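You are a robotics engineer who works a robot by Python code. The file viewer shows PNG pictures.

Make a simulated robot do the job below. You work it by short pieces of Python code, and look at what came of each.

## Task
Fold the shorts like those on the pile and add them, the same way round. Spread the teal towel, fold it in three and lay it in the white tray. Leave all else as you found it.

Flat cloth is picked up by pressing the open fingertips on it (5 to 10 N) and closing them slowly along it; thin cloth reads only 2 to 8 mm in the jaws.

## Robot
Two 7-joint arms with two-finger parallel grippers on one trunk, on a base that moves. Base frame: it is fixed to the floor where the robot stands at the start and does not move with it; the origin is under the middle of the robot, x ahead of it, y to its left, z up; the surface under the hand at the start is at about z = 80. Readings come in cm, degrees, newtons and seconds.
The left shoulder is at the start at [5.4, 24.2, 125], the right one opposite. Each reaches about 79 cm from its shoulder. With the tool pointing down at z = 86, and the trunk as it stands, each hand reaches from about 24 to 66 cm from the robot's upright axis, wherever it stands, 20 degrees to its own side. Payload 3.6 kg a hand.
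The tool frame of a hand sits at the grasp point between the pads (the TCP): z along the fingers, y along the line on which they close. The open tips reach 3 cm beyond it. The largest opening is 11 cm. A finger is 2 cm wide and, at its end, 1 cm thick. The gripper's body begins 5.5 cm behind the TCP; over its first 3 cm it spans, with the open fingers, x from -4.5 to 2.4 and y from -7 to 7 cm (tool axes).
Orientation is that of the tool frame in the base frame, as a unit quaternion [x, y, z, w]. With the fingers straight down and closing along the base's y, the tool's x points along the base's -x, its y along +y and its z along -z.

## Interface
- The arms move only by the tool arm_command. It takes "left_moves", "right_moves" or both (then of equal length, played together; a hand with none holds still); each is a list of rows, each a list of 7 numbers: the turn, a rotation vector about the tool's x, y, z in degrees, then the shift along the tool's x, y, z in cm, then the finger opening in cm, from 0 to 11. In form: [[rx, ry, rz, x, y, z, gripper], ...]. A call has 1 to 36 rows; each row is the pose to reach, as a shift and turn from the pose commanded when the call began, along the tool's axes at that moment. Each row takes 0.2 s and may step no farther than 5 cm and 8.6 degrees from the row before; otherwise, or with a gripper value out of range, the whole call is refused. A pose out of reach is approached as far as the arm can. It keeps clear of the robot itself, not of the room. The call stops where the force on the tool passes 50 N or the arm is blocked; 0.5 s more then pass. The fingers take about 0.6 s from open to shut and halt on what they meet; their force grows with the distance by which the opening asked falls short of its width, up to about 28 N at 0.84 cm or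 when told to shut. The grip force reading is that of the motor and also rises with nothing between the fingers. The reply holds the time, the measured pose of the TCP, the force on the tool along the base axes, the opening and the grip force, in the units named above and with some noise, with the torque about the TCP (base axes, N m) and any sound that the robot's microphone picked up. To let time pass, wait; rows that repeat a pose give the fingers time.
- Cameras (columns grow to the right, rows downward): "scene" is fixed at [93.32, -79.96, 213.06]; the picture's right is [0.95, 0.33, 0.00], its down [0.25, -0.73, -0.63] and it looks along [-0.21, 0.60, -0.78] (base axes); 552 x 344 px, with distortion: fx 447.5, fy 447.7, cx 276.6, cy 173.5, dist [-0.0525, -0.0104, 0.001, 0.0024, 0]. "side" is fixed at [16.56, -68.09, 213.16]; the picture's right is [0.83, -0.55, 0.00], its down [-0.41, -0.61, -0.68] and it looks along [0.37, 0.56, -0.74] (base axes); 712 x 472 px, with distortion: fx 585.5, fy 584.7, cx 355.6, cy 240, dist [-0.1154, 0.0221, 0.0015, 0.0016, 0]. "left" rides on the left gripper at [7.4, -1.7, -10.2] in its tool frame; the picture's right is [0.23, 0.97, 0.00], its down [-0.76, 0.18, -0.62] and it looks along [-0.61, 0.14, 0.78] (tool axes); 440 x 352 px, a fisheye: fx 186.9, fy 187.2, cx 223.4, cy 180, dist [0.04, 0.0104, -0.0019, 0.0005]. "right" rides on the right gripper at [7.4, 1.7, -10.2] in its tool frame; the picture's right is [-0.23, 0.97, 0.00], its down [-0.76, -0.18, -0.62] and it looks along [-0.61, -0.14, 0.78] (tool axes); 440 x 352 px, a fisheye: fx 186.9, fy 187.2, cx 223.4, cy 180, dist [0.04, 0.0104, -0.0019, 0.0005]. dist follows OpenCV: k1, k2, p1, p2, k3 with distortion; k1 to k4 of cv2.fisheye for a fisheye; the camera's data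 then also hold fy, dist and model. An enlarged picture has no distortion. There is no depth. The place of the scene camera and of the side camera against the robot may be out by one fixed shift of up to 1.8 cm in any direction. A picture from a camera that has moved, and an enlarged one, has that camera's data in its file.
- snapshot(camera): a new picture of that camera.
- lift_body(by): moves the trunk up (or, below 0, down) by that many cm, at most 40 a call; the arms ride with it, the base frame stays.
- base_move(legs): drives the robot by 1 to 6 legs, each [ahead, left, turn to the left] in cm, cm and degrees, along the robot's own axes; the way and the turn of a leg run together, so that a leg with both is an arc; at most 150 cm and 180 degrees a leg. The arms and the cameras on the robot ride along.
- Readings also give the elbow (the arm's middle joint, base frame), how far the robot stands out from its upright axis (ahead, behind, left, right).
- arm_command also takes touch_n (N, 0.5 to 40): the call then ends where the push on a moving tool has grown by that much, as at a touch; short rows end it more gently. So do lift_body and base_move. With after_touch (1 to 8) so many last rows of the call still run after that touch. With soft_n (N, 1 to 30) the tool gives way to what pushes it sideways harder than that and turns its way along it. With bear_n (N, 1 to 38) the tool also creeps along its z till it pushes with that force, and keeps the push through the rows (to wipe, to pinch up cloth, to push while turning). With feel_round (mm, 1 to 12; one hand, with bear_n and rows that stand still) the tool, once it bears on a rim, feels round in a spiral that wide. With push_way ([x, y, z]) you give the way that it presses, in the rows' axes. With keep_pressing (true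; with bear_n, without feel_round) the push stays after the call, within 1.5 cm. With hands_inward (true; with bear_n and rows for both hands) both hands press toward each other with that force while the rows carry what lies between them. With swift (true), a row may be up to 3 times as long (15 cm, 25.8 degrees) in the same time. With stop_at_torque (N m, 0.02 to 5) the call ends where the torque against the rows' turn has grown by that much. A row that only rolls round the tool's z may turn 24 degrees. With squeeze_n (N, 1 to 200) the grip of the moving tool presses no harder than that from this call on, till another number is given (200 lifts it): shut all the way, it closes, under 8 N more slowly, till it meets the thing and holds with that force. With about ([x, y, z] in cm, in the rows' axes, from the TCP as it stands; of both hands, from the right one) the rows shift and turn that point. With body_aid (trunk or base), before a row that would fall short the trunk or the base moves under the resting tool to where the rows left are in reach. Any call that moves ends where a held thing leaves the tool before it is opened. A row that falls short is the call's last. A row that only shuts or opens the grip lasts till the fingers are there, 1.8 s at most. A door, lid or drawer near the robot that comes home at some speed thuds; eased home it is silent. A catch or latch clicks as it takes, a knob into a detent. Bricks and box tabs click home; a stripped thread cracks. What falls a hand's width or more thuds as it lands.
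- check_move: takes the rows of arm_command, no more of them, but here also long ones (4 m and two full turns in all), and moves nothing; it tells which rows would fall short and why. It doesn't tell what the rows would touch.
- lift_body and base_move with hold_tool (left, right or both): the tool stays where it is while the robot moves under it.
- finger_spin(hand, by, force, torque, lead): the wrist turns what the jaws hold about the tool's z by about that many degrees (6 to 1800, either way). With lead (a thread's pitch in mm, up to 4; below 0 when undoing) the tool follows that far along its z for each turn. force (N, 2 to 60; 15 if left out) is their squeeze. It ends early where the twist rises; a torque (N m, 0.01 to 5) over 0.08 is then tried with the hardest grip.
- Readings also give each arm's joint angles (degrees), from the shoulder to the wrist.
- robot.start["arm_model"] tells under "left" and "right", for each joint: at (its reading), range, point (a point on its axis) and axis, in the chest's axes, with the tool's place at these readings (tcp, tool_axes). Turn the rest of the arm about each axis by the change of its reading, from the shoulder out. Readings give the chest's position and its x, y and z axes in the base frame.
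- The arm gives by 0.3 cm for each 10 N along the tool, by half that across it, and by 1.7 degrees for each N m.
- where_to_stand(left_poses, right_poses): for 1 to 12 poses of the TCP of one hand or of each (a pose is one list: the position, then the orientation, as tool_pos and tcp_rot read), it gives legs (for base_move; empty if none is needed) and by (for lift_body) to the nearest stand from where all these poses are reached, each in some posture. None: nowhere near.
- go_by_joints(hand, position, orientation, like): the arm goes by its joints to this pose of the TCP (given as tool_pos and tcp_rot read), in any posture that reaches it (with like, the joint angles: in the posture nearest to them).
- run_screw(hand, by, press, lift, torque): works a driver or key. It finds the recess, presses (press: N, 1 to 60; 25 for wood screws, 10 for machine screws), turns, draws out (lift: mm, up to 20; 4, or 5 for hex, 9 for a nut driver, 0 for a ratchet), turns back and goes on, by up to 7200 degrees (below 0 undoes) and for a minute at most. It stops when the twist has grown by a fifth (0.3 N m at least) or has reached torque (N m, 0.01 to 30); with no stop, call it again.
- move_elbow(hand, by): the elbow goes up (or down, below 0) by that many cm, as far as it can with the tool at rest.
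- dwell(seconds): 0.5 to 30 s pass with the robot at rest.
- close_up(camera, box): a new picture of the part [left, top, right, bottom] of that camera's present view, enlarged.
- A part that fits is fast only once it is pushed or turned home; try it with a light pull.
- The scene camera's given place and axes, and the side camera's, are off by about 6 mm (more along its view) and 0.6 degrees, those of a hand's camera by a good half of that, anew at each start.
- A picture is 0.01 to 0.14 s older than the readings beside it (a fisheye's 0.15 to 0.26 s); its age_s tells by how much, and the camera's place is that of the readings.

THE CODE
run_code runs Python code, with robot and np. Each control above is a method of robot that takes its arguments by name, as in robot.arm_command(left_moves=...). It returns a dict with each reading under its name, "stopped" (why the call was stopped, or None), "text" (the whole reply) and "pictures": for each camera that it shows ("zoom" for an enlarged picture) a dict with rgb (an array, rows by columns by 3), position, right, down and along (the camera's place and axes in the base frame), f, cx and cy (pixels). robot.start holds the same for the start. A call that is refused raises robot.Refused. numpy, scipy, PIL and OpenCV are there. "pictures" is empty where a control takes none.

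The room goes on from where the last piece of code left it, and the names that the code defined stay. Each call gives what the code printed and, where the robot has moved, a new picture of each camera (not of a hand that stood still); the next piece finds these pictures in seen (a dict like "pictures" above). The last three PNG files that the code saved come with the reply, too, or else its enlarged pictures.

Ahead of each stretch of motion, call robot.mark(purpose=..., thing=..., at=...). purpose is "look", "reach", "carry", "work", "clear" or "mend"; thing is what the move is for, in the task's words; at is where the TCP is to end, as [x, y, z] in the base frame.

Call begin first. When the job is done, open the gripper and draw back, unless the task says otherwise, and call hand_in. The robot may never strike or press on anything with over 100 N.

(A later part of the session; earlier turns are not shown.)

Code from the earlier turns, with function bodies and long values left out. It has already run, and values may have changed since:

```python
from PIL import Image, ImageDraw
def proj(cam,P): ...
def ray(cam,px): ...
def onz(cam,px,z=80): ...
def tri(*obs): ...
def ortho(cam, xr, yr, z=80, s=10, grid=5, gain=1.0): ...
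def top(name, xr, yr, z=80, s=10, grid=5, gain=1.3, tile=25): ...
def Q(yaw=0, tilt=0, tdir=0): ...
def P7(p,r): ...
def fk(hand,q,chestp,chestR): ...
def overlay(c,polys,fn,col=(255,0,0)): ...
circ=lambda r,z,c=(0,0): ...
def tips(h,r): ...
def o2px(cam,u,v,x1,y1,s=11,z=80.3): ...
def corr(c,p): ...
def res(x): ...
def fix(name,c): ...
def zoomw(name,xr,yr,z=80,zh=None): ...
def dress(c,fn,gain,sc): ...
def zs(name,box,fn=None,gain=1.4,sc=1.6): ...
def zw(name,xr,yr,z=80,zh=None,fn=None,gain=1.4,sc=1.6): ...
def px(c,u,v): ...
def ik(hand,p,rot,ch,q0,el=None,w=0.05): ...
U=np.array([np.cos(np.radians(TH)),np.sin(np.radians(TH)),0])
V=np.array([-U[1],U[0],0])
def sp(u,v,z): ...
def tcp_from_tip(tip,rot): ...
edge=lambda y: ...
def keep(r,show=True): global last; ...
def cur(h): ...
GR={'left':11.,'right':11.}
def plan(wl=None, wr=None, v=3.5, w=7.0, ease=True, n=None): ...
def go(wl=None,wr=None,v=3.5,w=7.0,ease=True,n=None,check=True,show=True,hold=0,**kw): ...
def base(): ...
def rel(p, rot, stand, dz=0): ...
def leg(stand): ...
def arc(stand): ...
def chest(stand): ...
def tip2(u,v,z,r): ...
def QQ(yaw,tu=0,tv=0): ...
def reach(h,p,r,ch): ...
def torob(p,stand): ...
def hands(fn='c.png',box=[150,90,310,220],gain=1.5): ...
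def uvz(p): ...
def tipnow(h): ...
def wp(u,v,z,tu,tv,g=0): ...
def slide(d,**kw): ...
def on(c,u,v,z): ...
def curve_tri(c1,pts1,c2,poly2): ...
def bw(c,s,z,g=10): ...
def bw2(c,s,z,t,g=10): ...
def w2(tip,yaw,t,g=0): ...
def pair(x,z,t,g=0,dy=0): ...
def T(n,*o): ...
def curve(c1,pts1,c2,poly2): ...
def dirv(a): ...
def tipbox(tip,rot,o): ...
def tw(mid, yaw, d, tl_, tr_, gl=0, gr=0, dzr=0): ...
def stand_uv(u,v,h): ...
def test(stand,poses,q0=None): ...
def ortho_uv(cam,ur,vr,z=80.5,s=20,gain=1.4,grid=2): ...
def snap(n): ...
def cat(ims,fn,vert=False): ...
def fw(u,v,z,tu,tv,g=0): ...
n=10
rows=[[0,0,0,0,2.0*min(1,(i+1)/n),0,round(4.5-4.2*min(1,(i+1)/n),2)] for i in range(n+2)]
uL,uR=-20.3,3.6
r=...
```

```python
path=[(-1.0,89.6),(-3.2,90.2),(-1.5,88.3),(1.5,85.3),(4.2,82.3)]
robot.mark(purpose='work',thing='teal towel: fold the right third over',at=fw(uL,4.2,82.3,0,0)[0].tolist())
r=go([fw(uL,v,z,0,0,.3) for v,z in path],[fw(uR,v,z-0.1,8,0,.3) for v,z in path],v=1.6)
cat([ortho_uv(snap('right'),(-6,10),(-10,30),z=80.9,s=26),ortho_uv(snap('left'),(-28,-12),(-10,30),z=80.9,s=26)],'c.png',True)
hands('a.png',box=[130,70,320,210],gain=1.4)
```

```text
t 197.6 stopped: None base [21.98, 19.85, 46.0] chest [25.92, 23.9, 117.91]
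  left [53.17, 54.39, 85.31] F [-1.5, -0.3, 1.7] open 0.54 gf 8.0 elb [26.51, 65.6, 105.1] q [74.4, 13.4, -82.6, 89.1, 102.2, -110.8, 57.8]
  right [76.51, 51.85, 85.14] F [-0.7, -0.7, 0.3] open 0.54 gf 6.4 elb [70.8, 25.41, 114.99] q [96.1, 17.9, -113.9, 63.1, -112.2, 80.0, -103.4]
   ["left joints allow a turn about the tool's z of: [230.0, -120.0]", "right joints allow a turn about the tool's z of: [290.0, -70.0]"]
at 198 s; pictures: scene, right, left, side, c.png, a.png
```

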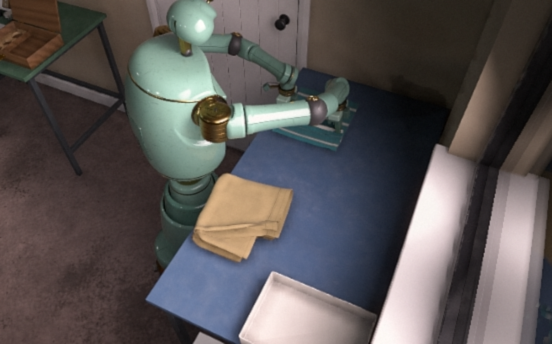

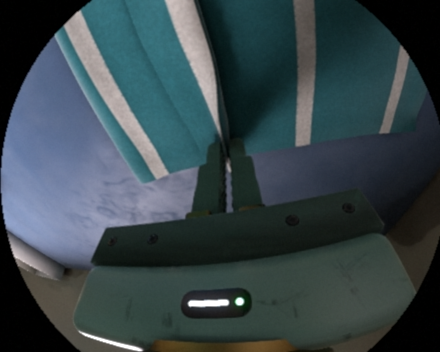

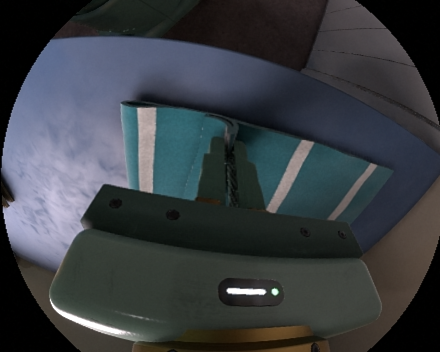

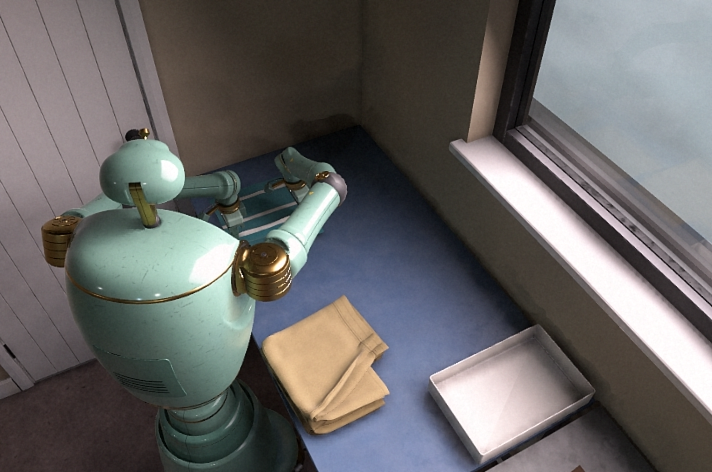

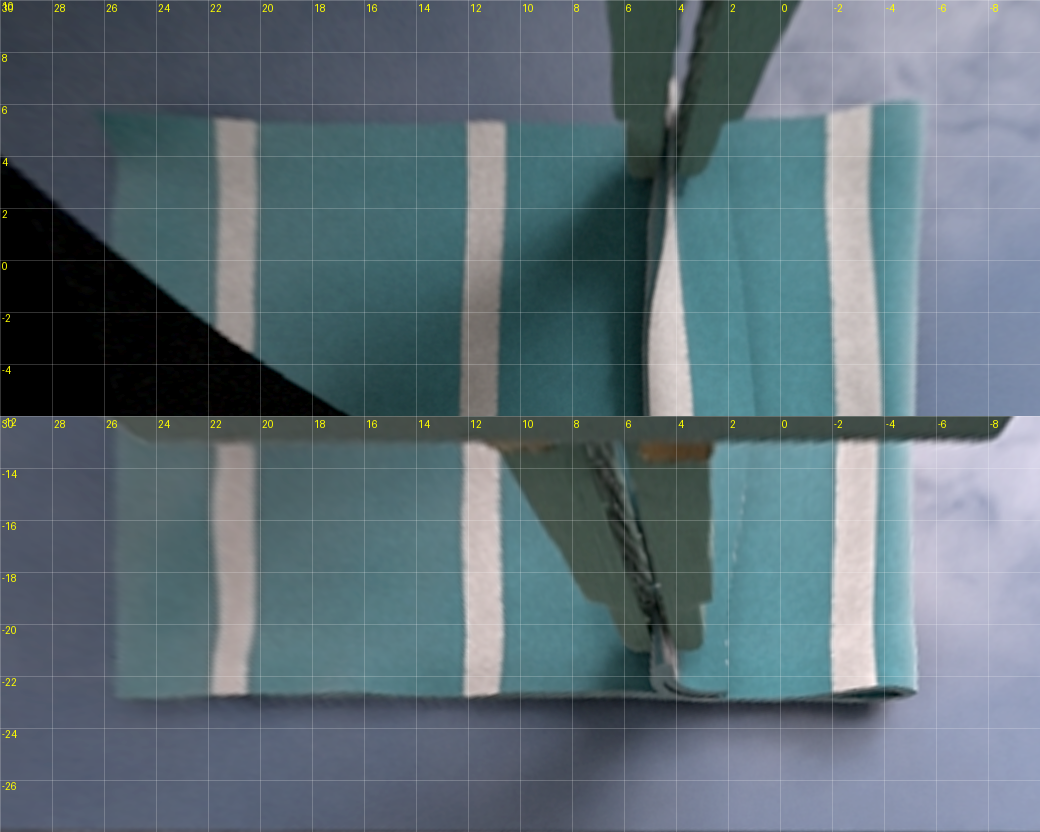

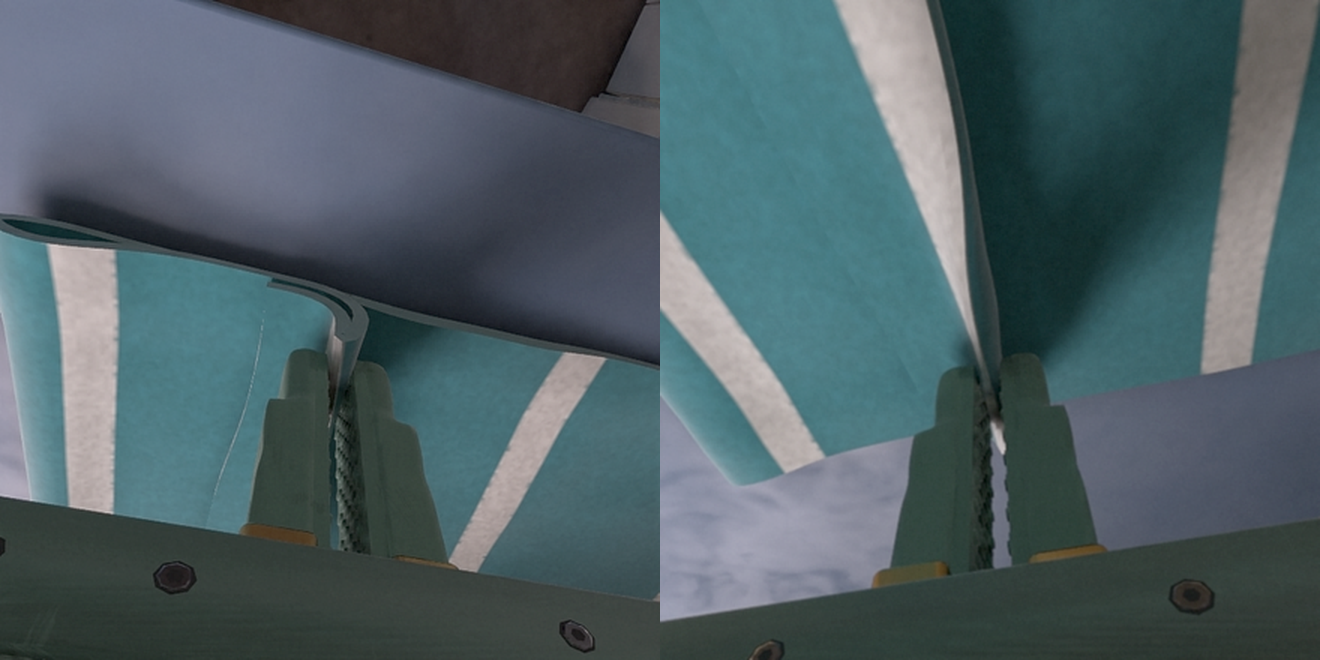

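```python
import inspect
print(GR, base())
print(uvz(tipnow('left')), uvz(tipnow('right')))
```

```text
{'left': 0.3, 'right': 0.3} [21.98 19.85 46.  ]
[-20.31   4.22  82.31] [ 3.59  4.23 82.17]
at 198 s; pictures: none, as the robot has not moved
```

```python
a=snap('scene'); b=snap('side')
cat([Image.fromarray(a['rgb']).resize((1104,688)),Image.fromarray(b['rgb']).resize((1068,708))],'a.png',True)
l=snap('left'); r=snap('right')
cat([Image.fromarray(l['rgb']).resize((880,704)),Image.fromarray(r['rgb']).resize((880,704))],'b.png')
cat([top('scene',(42,88),(30,85),80.5,16),top('side',(42,88),(30,85),80.5,16)],'c.png')
```

```text
at 198 s; pictures: a.png, b.png, c.png
```

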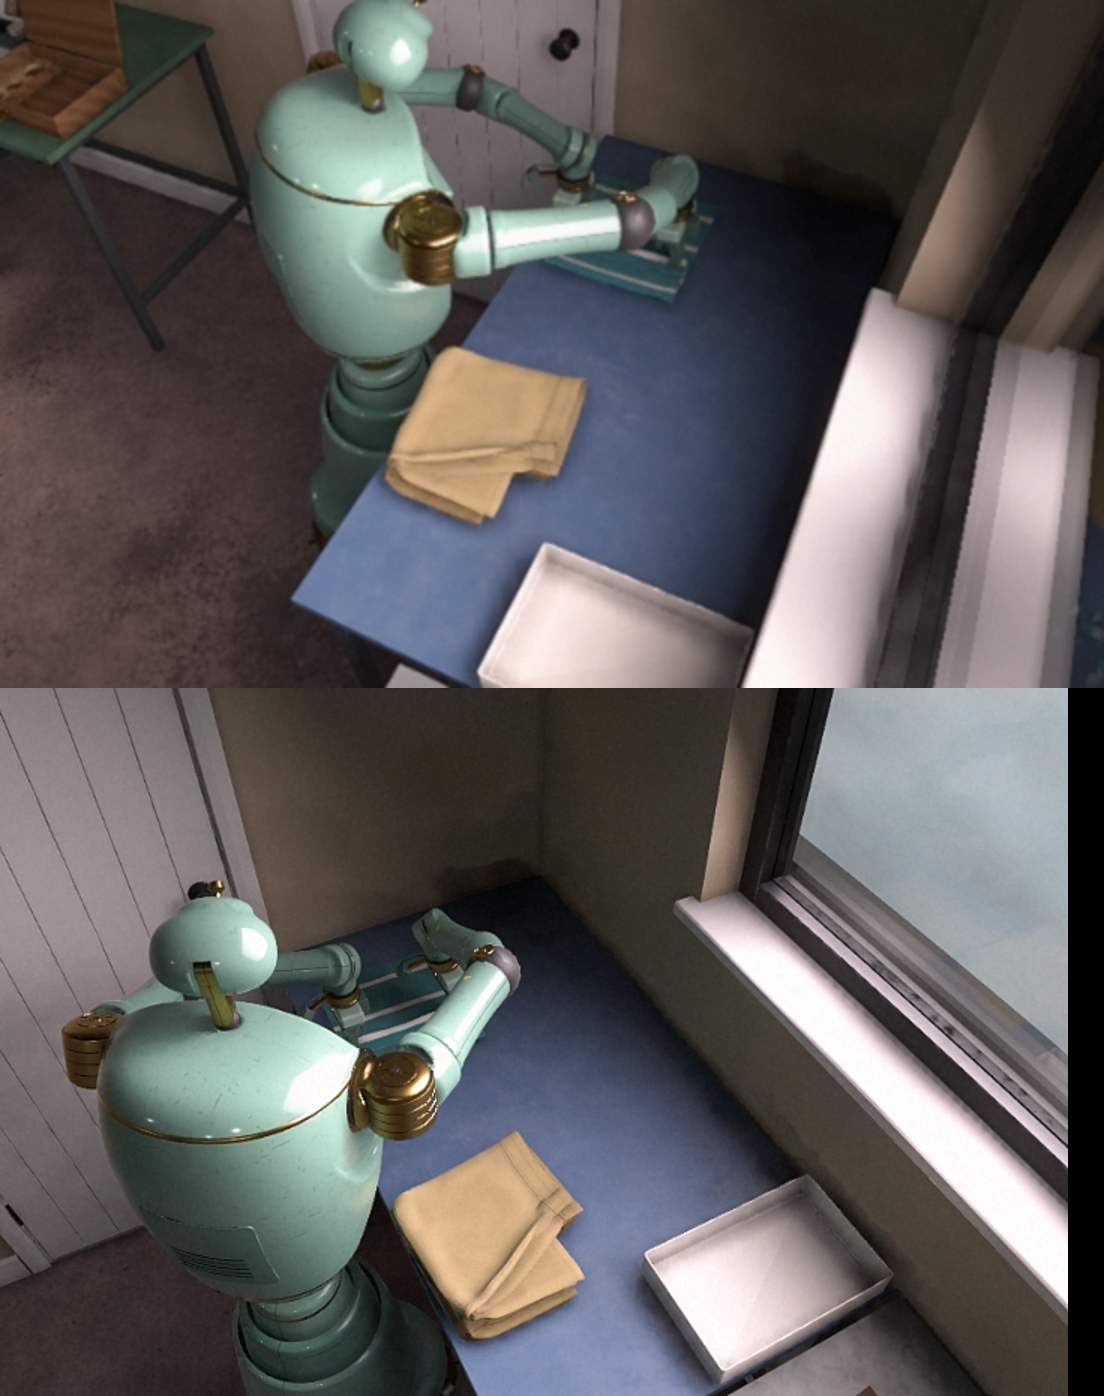

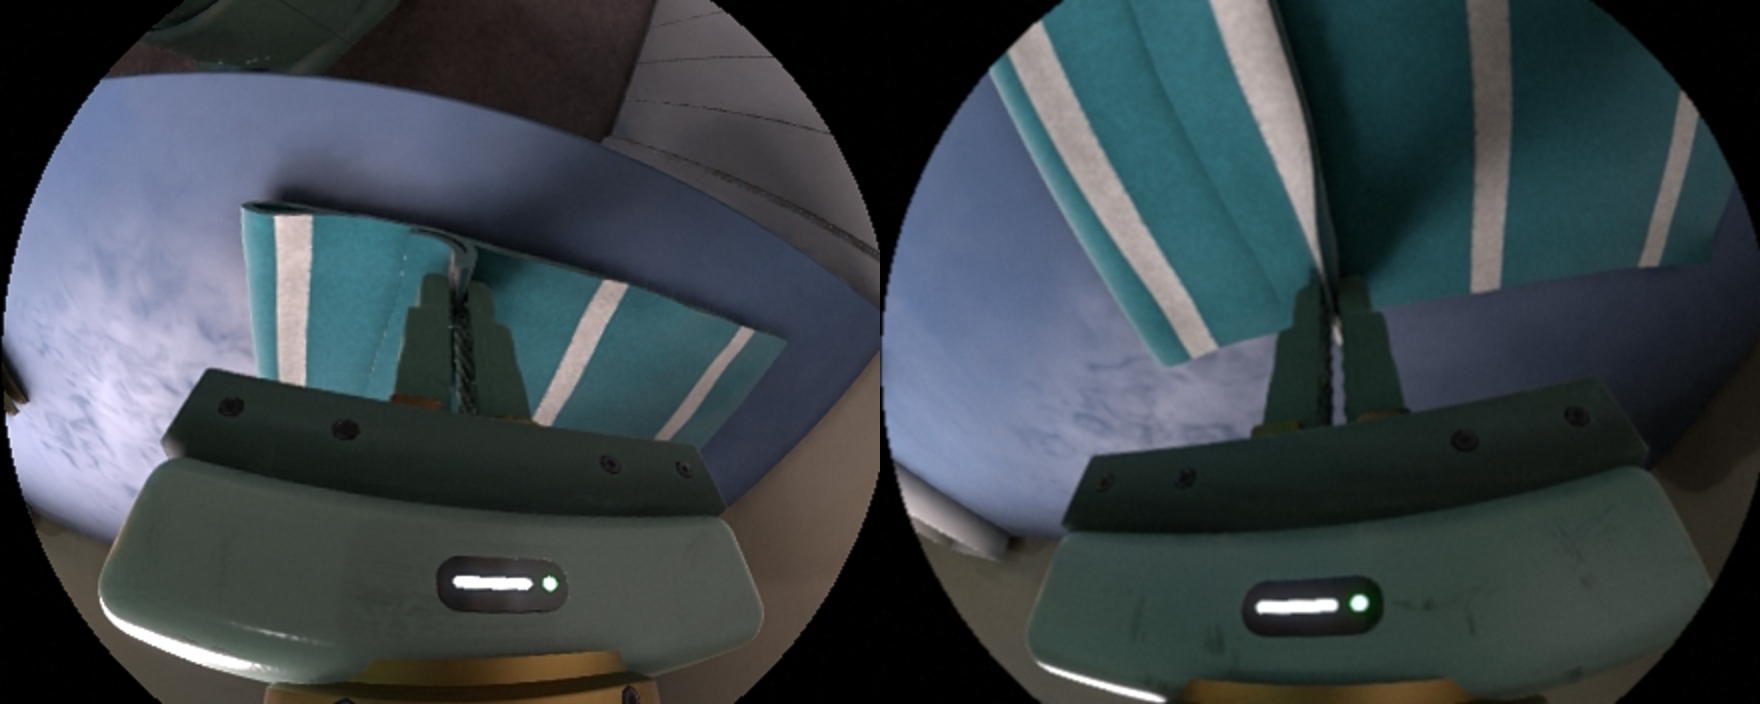

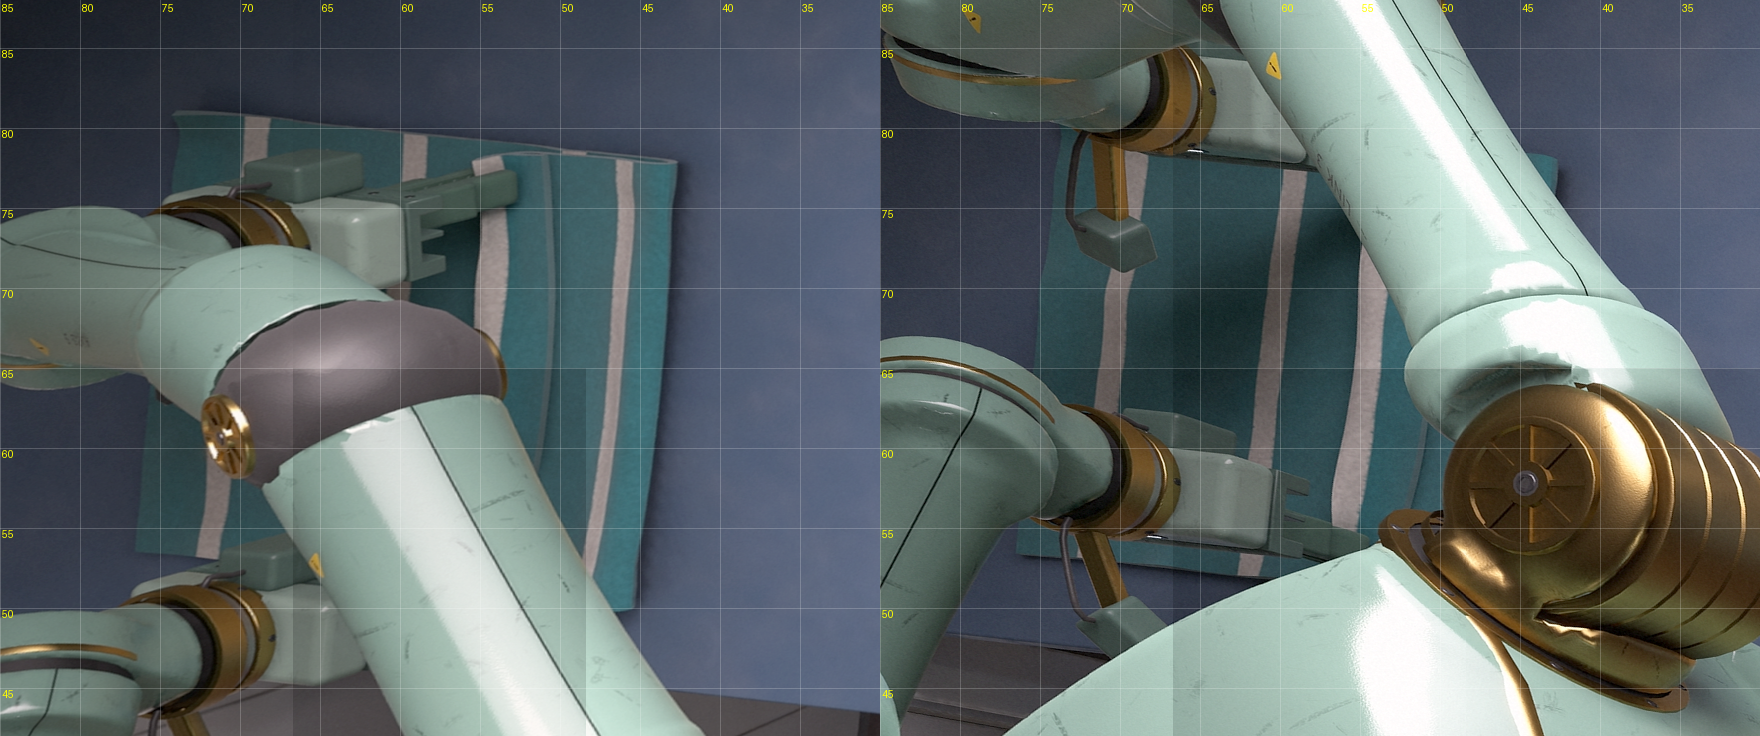

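```python
a=zs('left',[170,90,290,170],None,1.6,2.2)['im']; b=zs('right',[160,90,280,190],None,1.6,2.2)['im']
cat([a,b],'b.png')
c=zw('scene',(72,82),(42,62),80,84,None,1.5,2.2)['im']; c.save('a.png')
print(a.size,b.size,c.size)
```

```text
(968, 968) (968, 968) (1214, 763)
at 198 s; pictures: b.png, a.png
```

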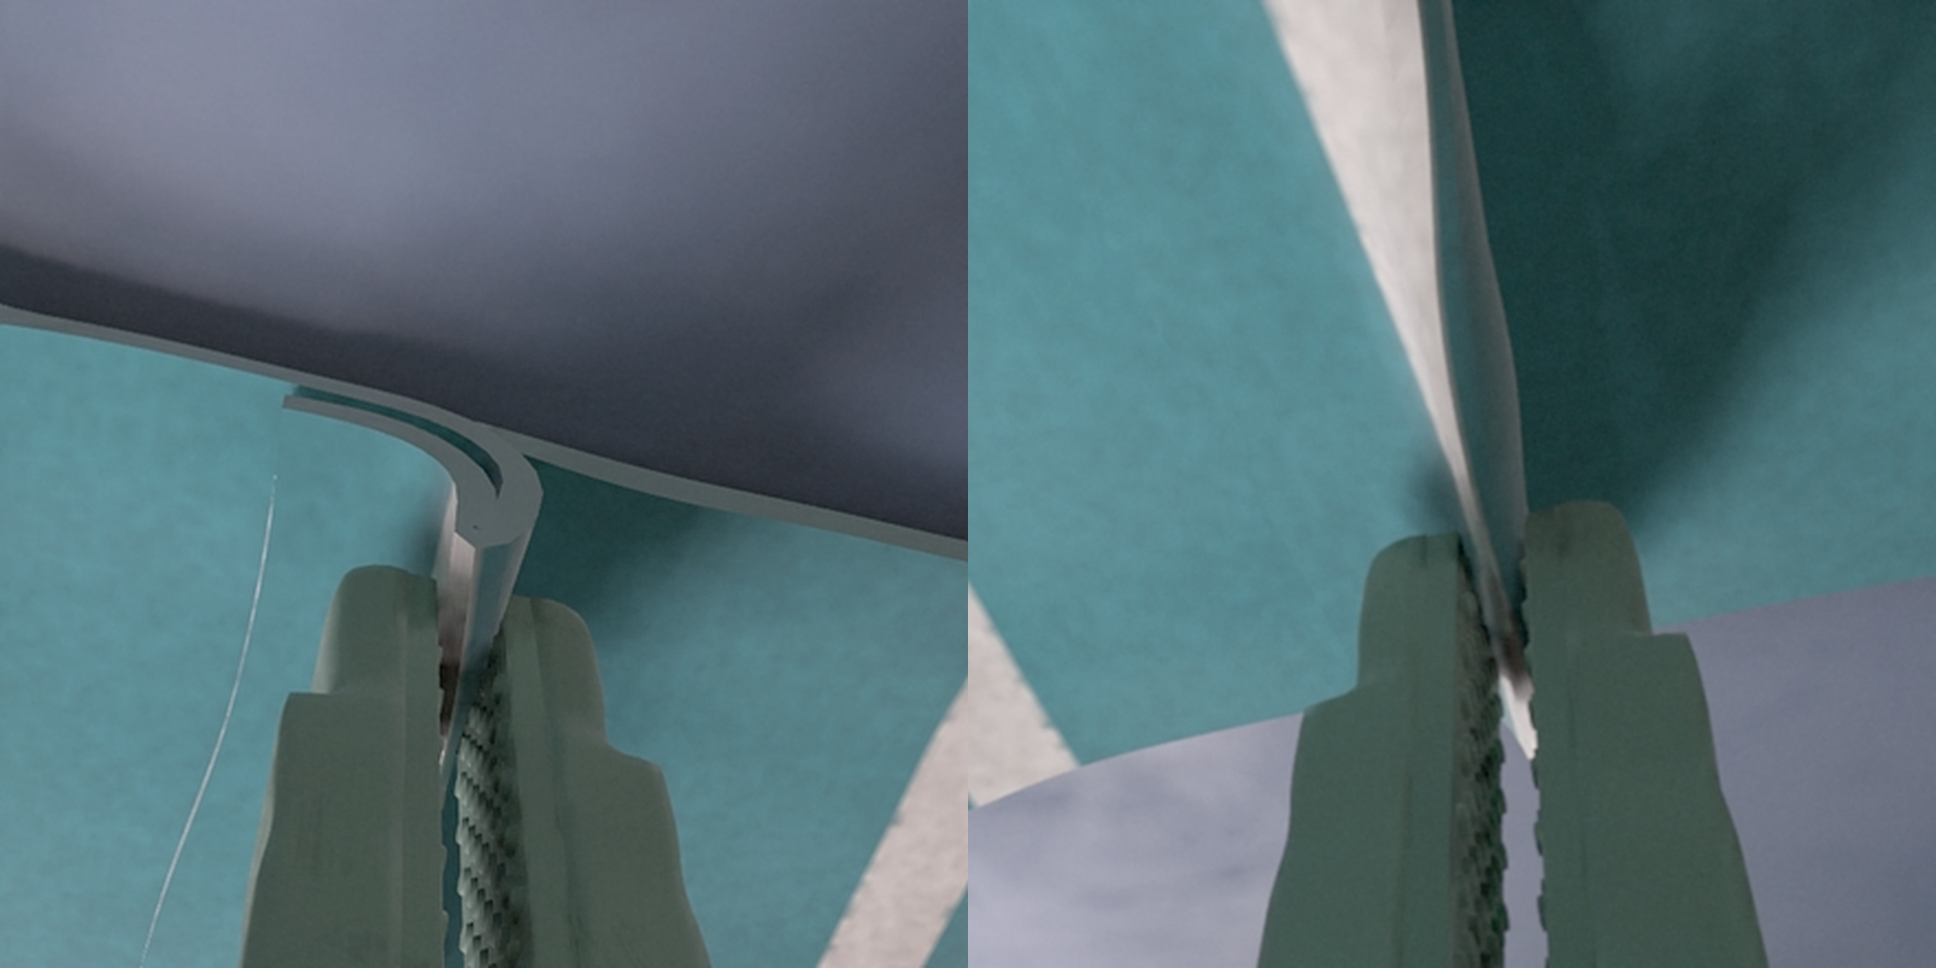

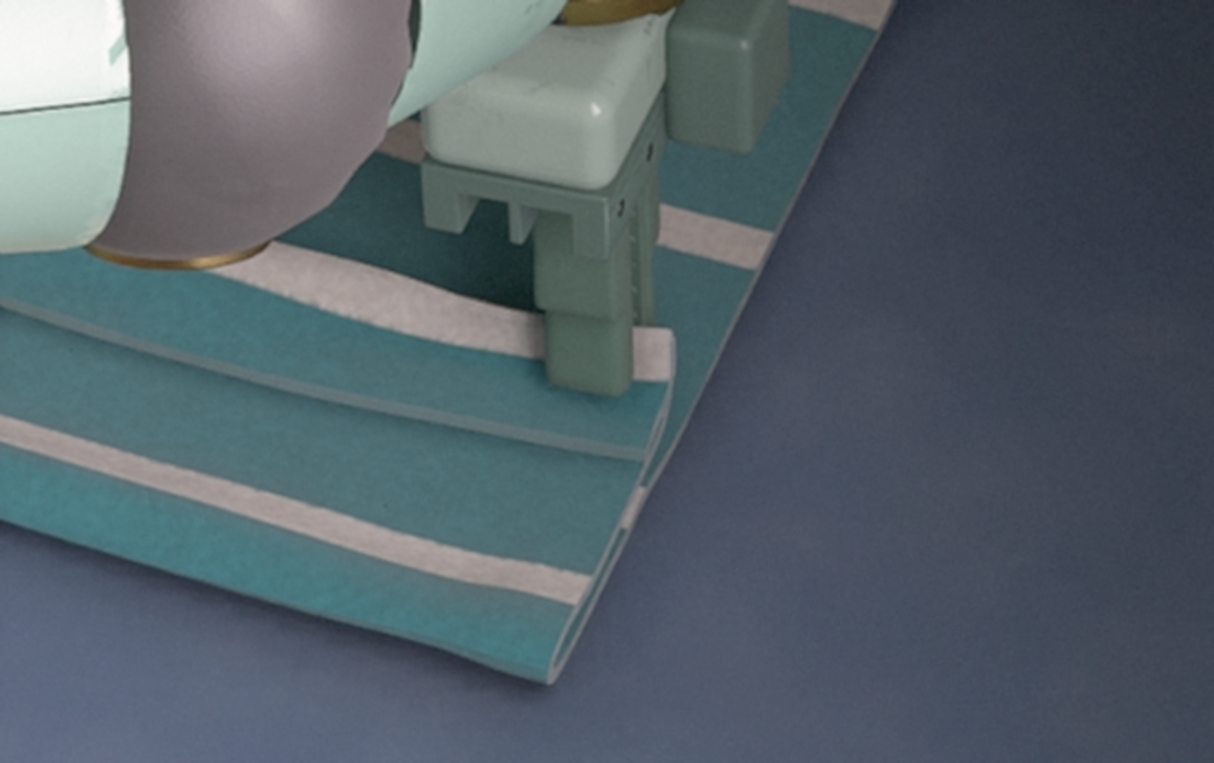

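```python
robot.mark(purpose="clear",thing="teal towel",at=[float(x) for x in cur('right')[0]])
go([fw(uL,4.4,82.3,0,0,8)],[fw(uR,4.4,82.3,8,0,8)],n=5)
a=zs('left',[140,70,320,200],None,1.6,2.0)['im']; b=zs('right',[120,20,320,200],None,1.6,2.0)['im']
cat([a,b],'b.png')
c=zw('scene',(50,82),(42,64),80,84,None,1.5,2.2)['im']; c.save('a.png')
```

```text
t 199.3 stopped: None base [21.98, 19.85, 46.0] chest [25.92, 23.91, 117.91]
  left [53.18, 54.53, 85.27] F [-1.8, -0.6, 1.2] open 7.96 gf 0.0 elb [26.38, 65.58, 105.08] q [74.3, 13.7, -82.5, 89.3, 101.8, -110.6, 57.5]
  right [76.54, 52.03, 85.26] F [-0.7, -0.3, 0.3] open 7.96 gf 0.1 elb [70.69, 25.59, 115.01] q [96.1, 17.5, -113.9, 62.4, -111.9, 80.2, -103.9]
   ["left joints allow a turn about the tool's z of: [230.0, -120.0]", "right joints allow a turn about the tool's z of: [290.0, -70.0]"]
at 199 s; pictures: scene, right, left, side, b.png, a.png
```

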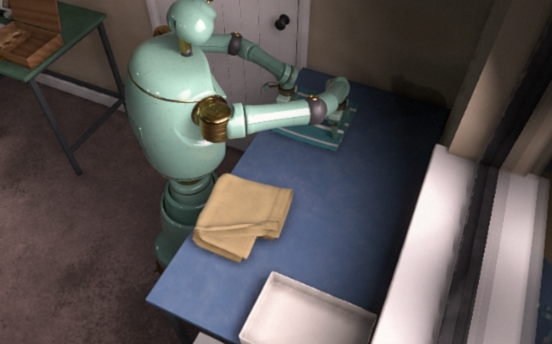

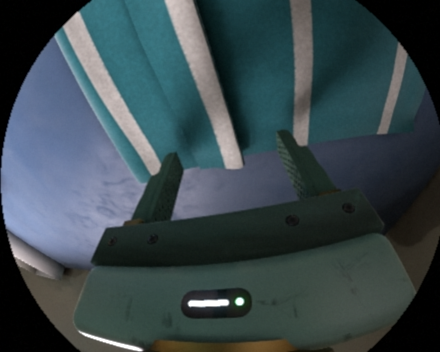

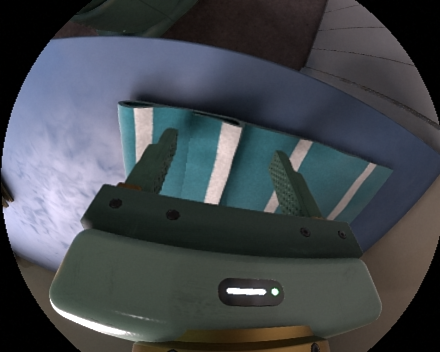

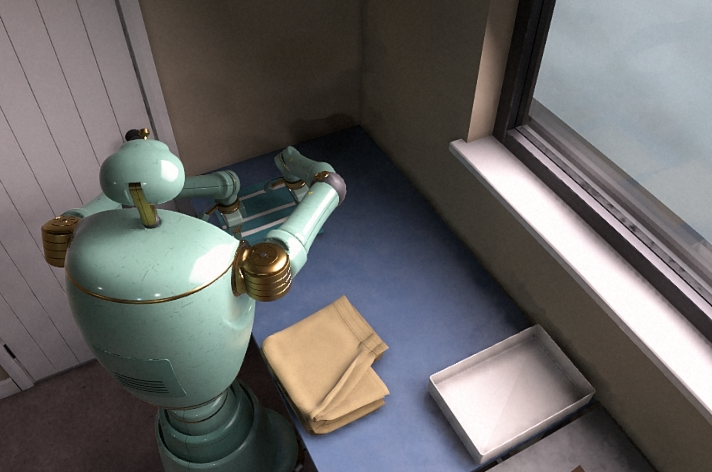

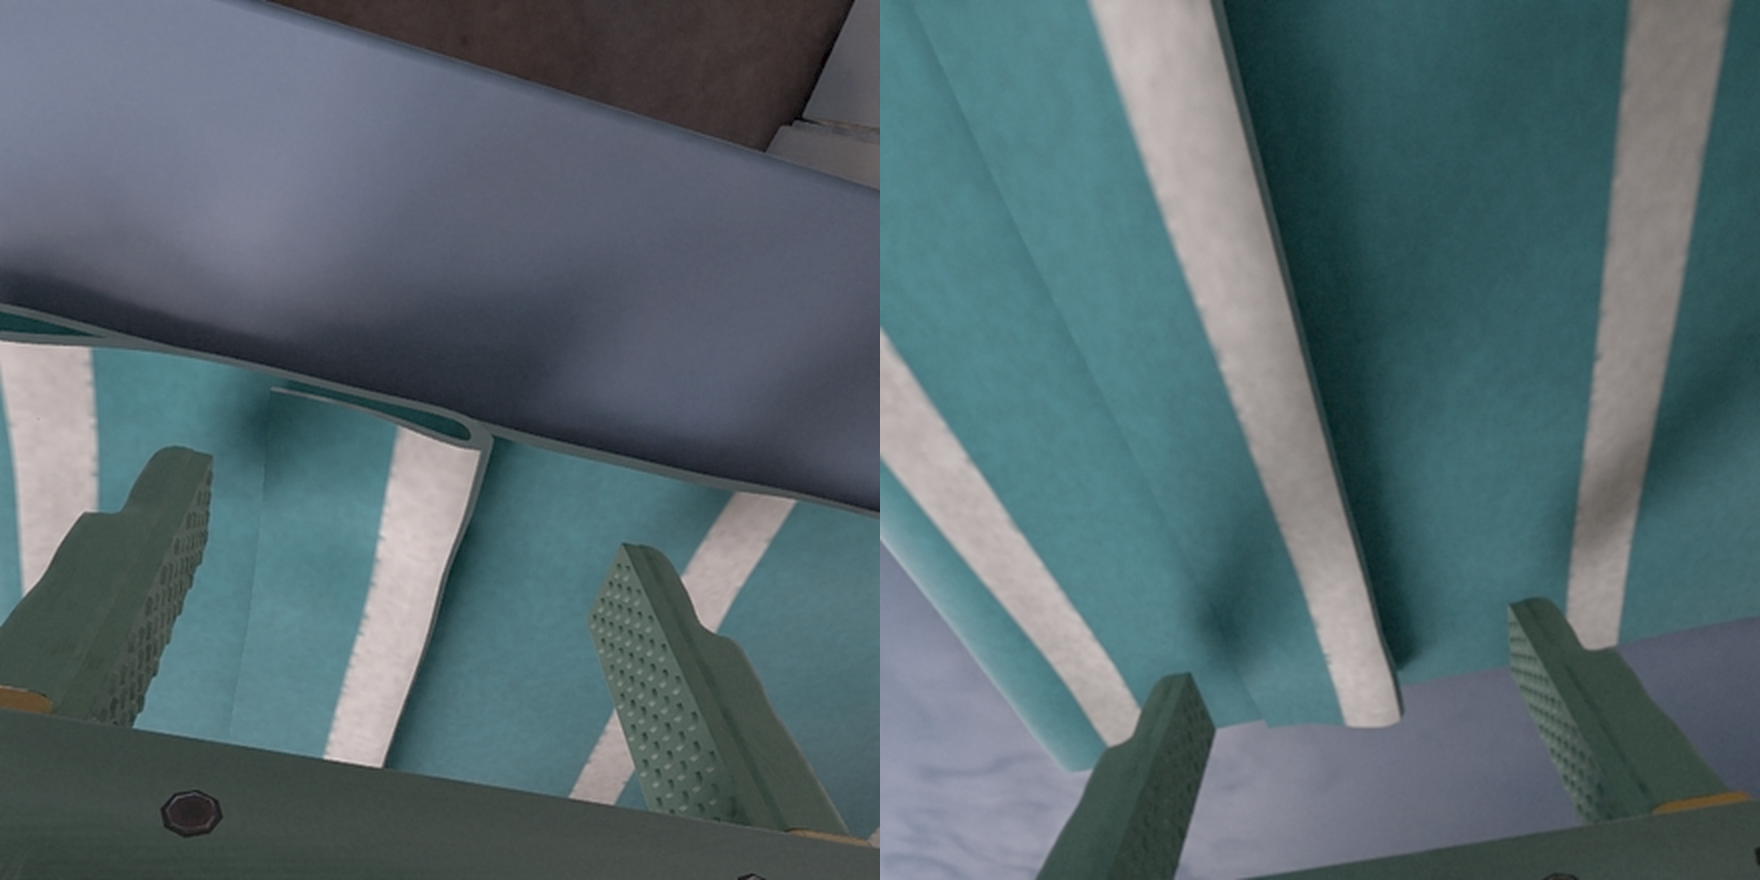

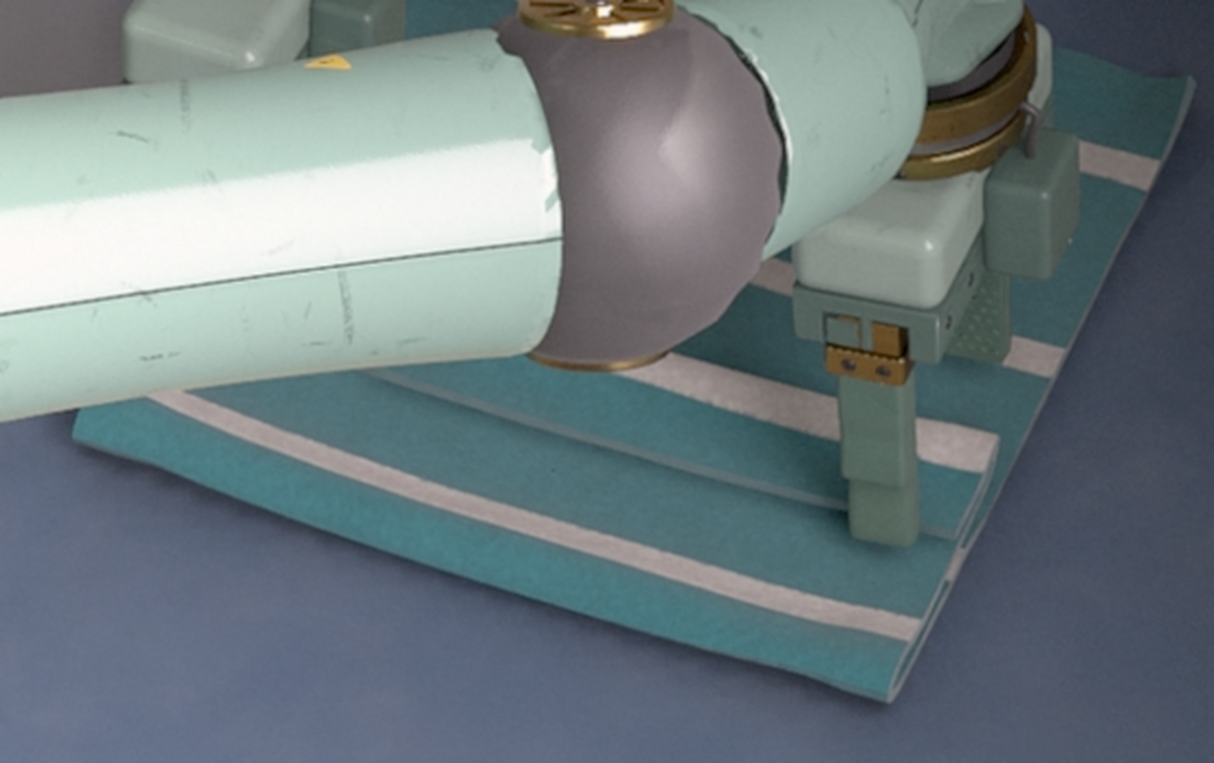

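```python
l=zs('left',[100,60,400,240],None,1.0,1.0); r=zs('right',[40,0,420,200],None,1.0,1.0)
l=snap('left'); r=snap('right')
cat([ortho_uv(l,(-26,8),(-8,30),81.0,22),ortho_uv(r,(-26,8),(-8,30),81.0,22)],'a.png')
s=zw('scene',(48,82),(42,64),80,82)
ortho_uv(s,(-26,8),(-8,16),81.0,28).save('b.png')
```

```text
at 199 s; pictures: a.png, b.png
```

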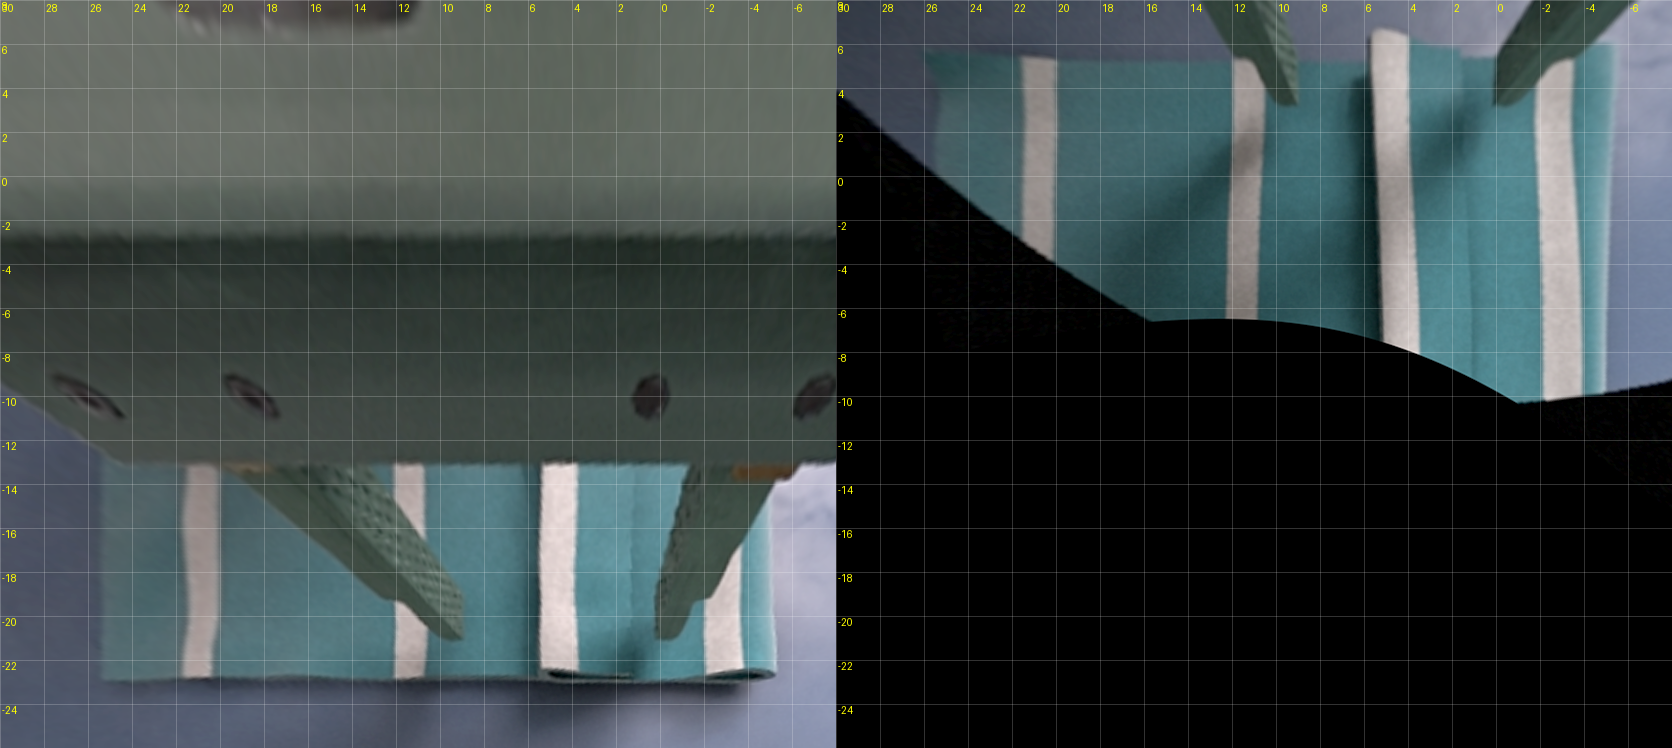

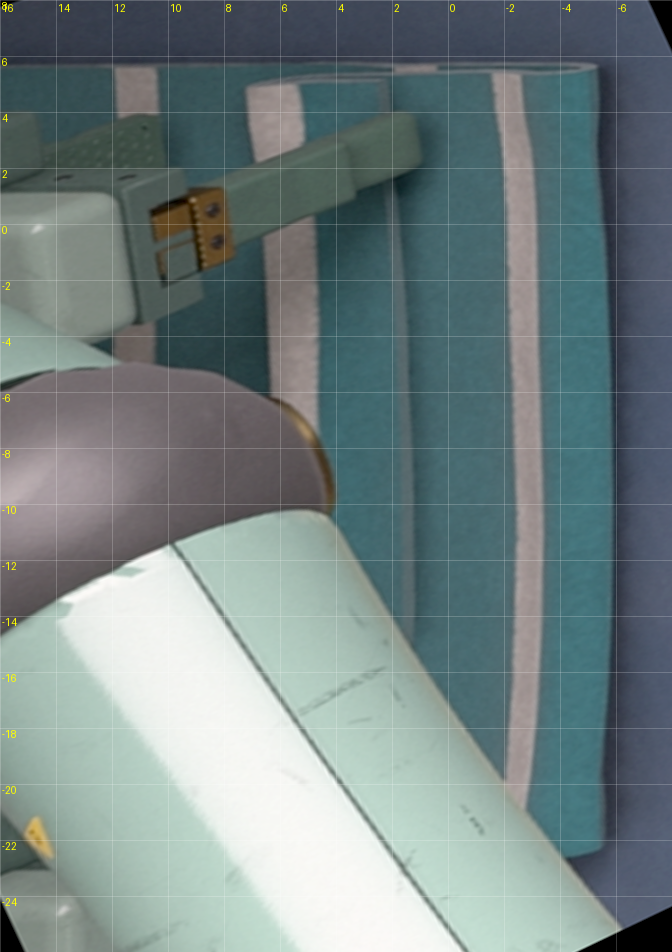

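```python
robot.mark(purpose="work",thing="teal towel",at=[float(x) for x in fw(0.6,15.6,81.1,6,0,8)[0]])
go([fw(-18.3,4.3,81.9,0,0,8),fw(-17.3,4.3,81.05,0,0,8)],[fw(1.6,4.3,81.9,7,0,8),fw(0.6,4.3,81.15,6,0,8)],v=1.2,hold=1)
print(uvz(tipnow('left')), uvz(tipnow('right')))
a=zs('left',[130,80,280,190],None,1.6,2.0)['im']; b=zs('right',[120,80,270,200],None,1.6,2.0)['im']
cat([a,b],'b.png')
c=zw('scene',(66,82),(42,58),80,84,None,1.5,2.2)['im']; c.save('a.png')
```

```text
t 200.8 stopped: None base [21.98, 19.86, 46.0] chest [25.91, 23.9, 117.91]
  left [56.14, 54.2, 84.08] F [-2.1, -0.6, 1.8] open 7.96 gf 0.3 elb [28.69, 63.49, 104.6] q [73.6, 7.9, -81.9, 79.6, 99.4, -108.7, 52.8]
  right [73.65, 52.24, 84.13] F [-0.3, -0.1, 0.3] open 7.96 gf 0.0 elb [70.42, 25.9, 114.39] q [95.0, 16.7, -113.4, 65.2, -111.9, 80.1, -100.5]
   ["left joints allow a turn about the tool's z of: [220.0, -120.0]", "right joints allow a turn about the tool's z of: [290.0, -70.0]"]
[-17.33   4.35  81.08] [ 0.6   4.28 81.15]
at 201 s; pictures: scene, right, left, side, b.png, a.png
```

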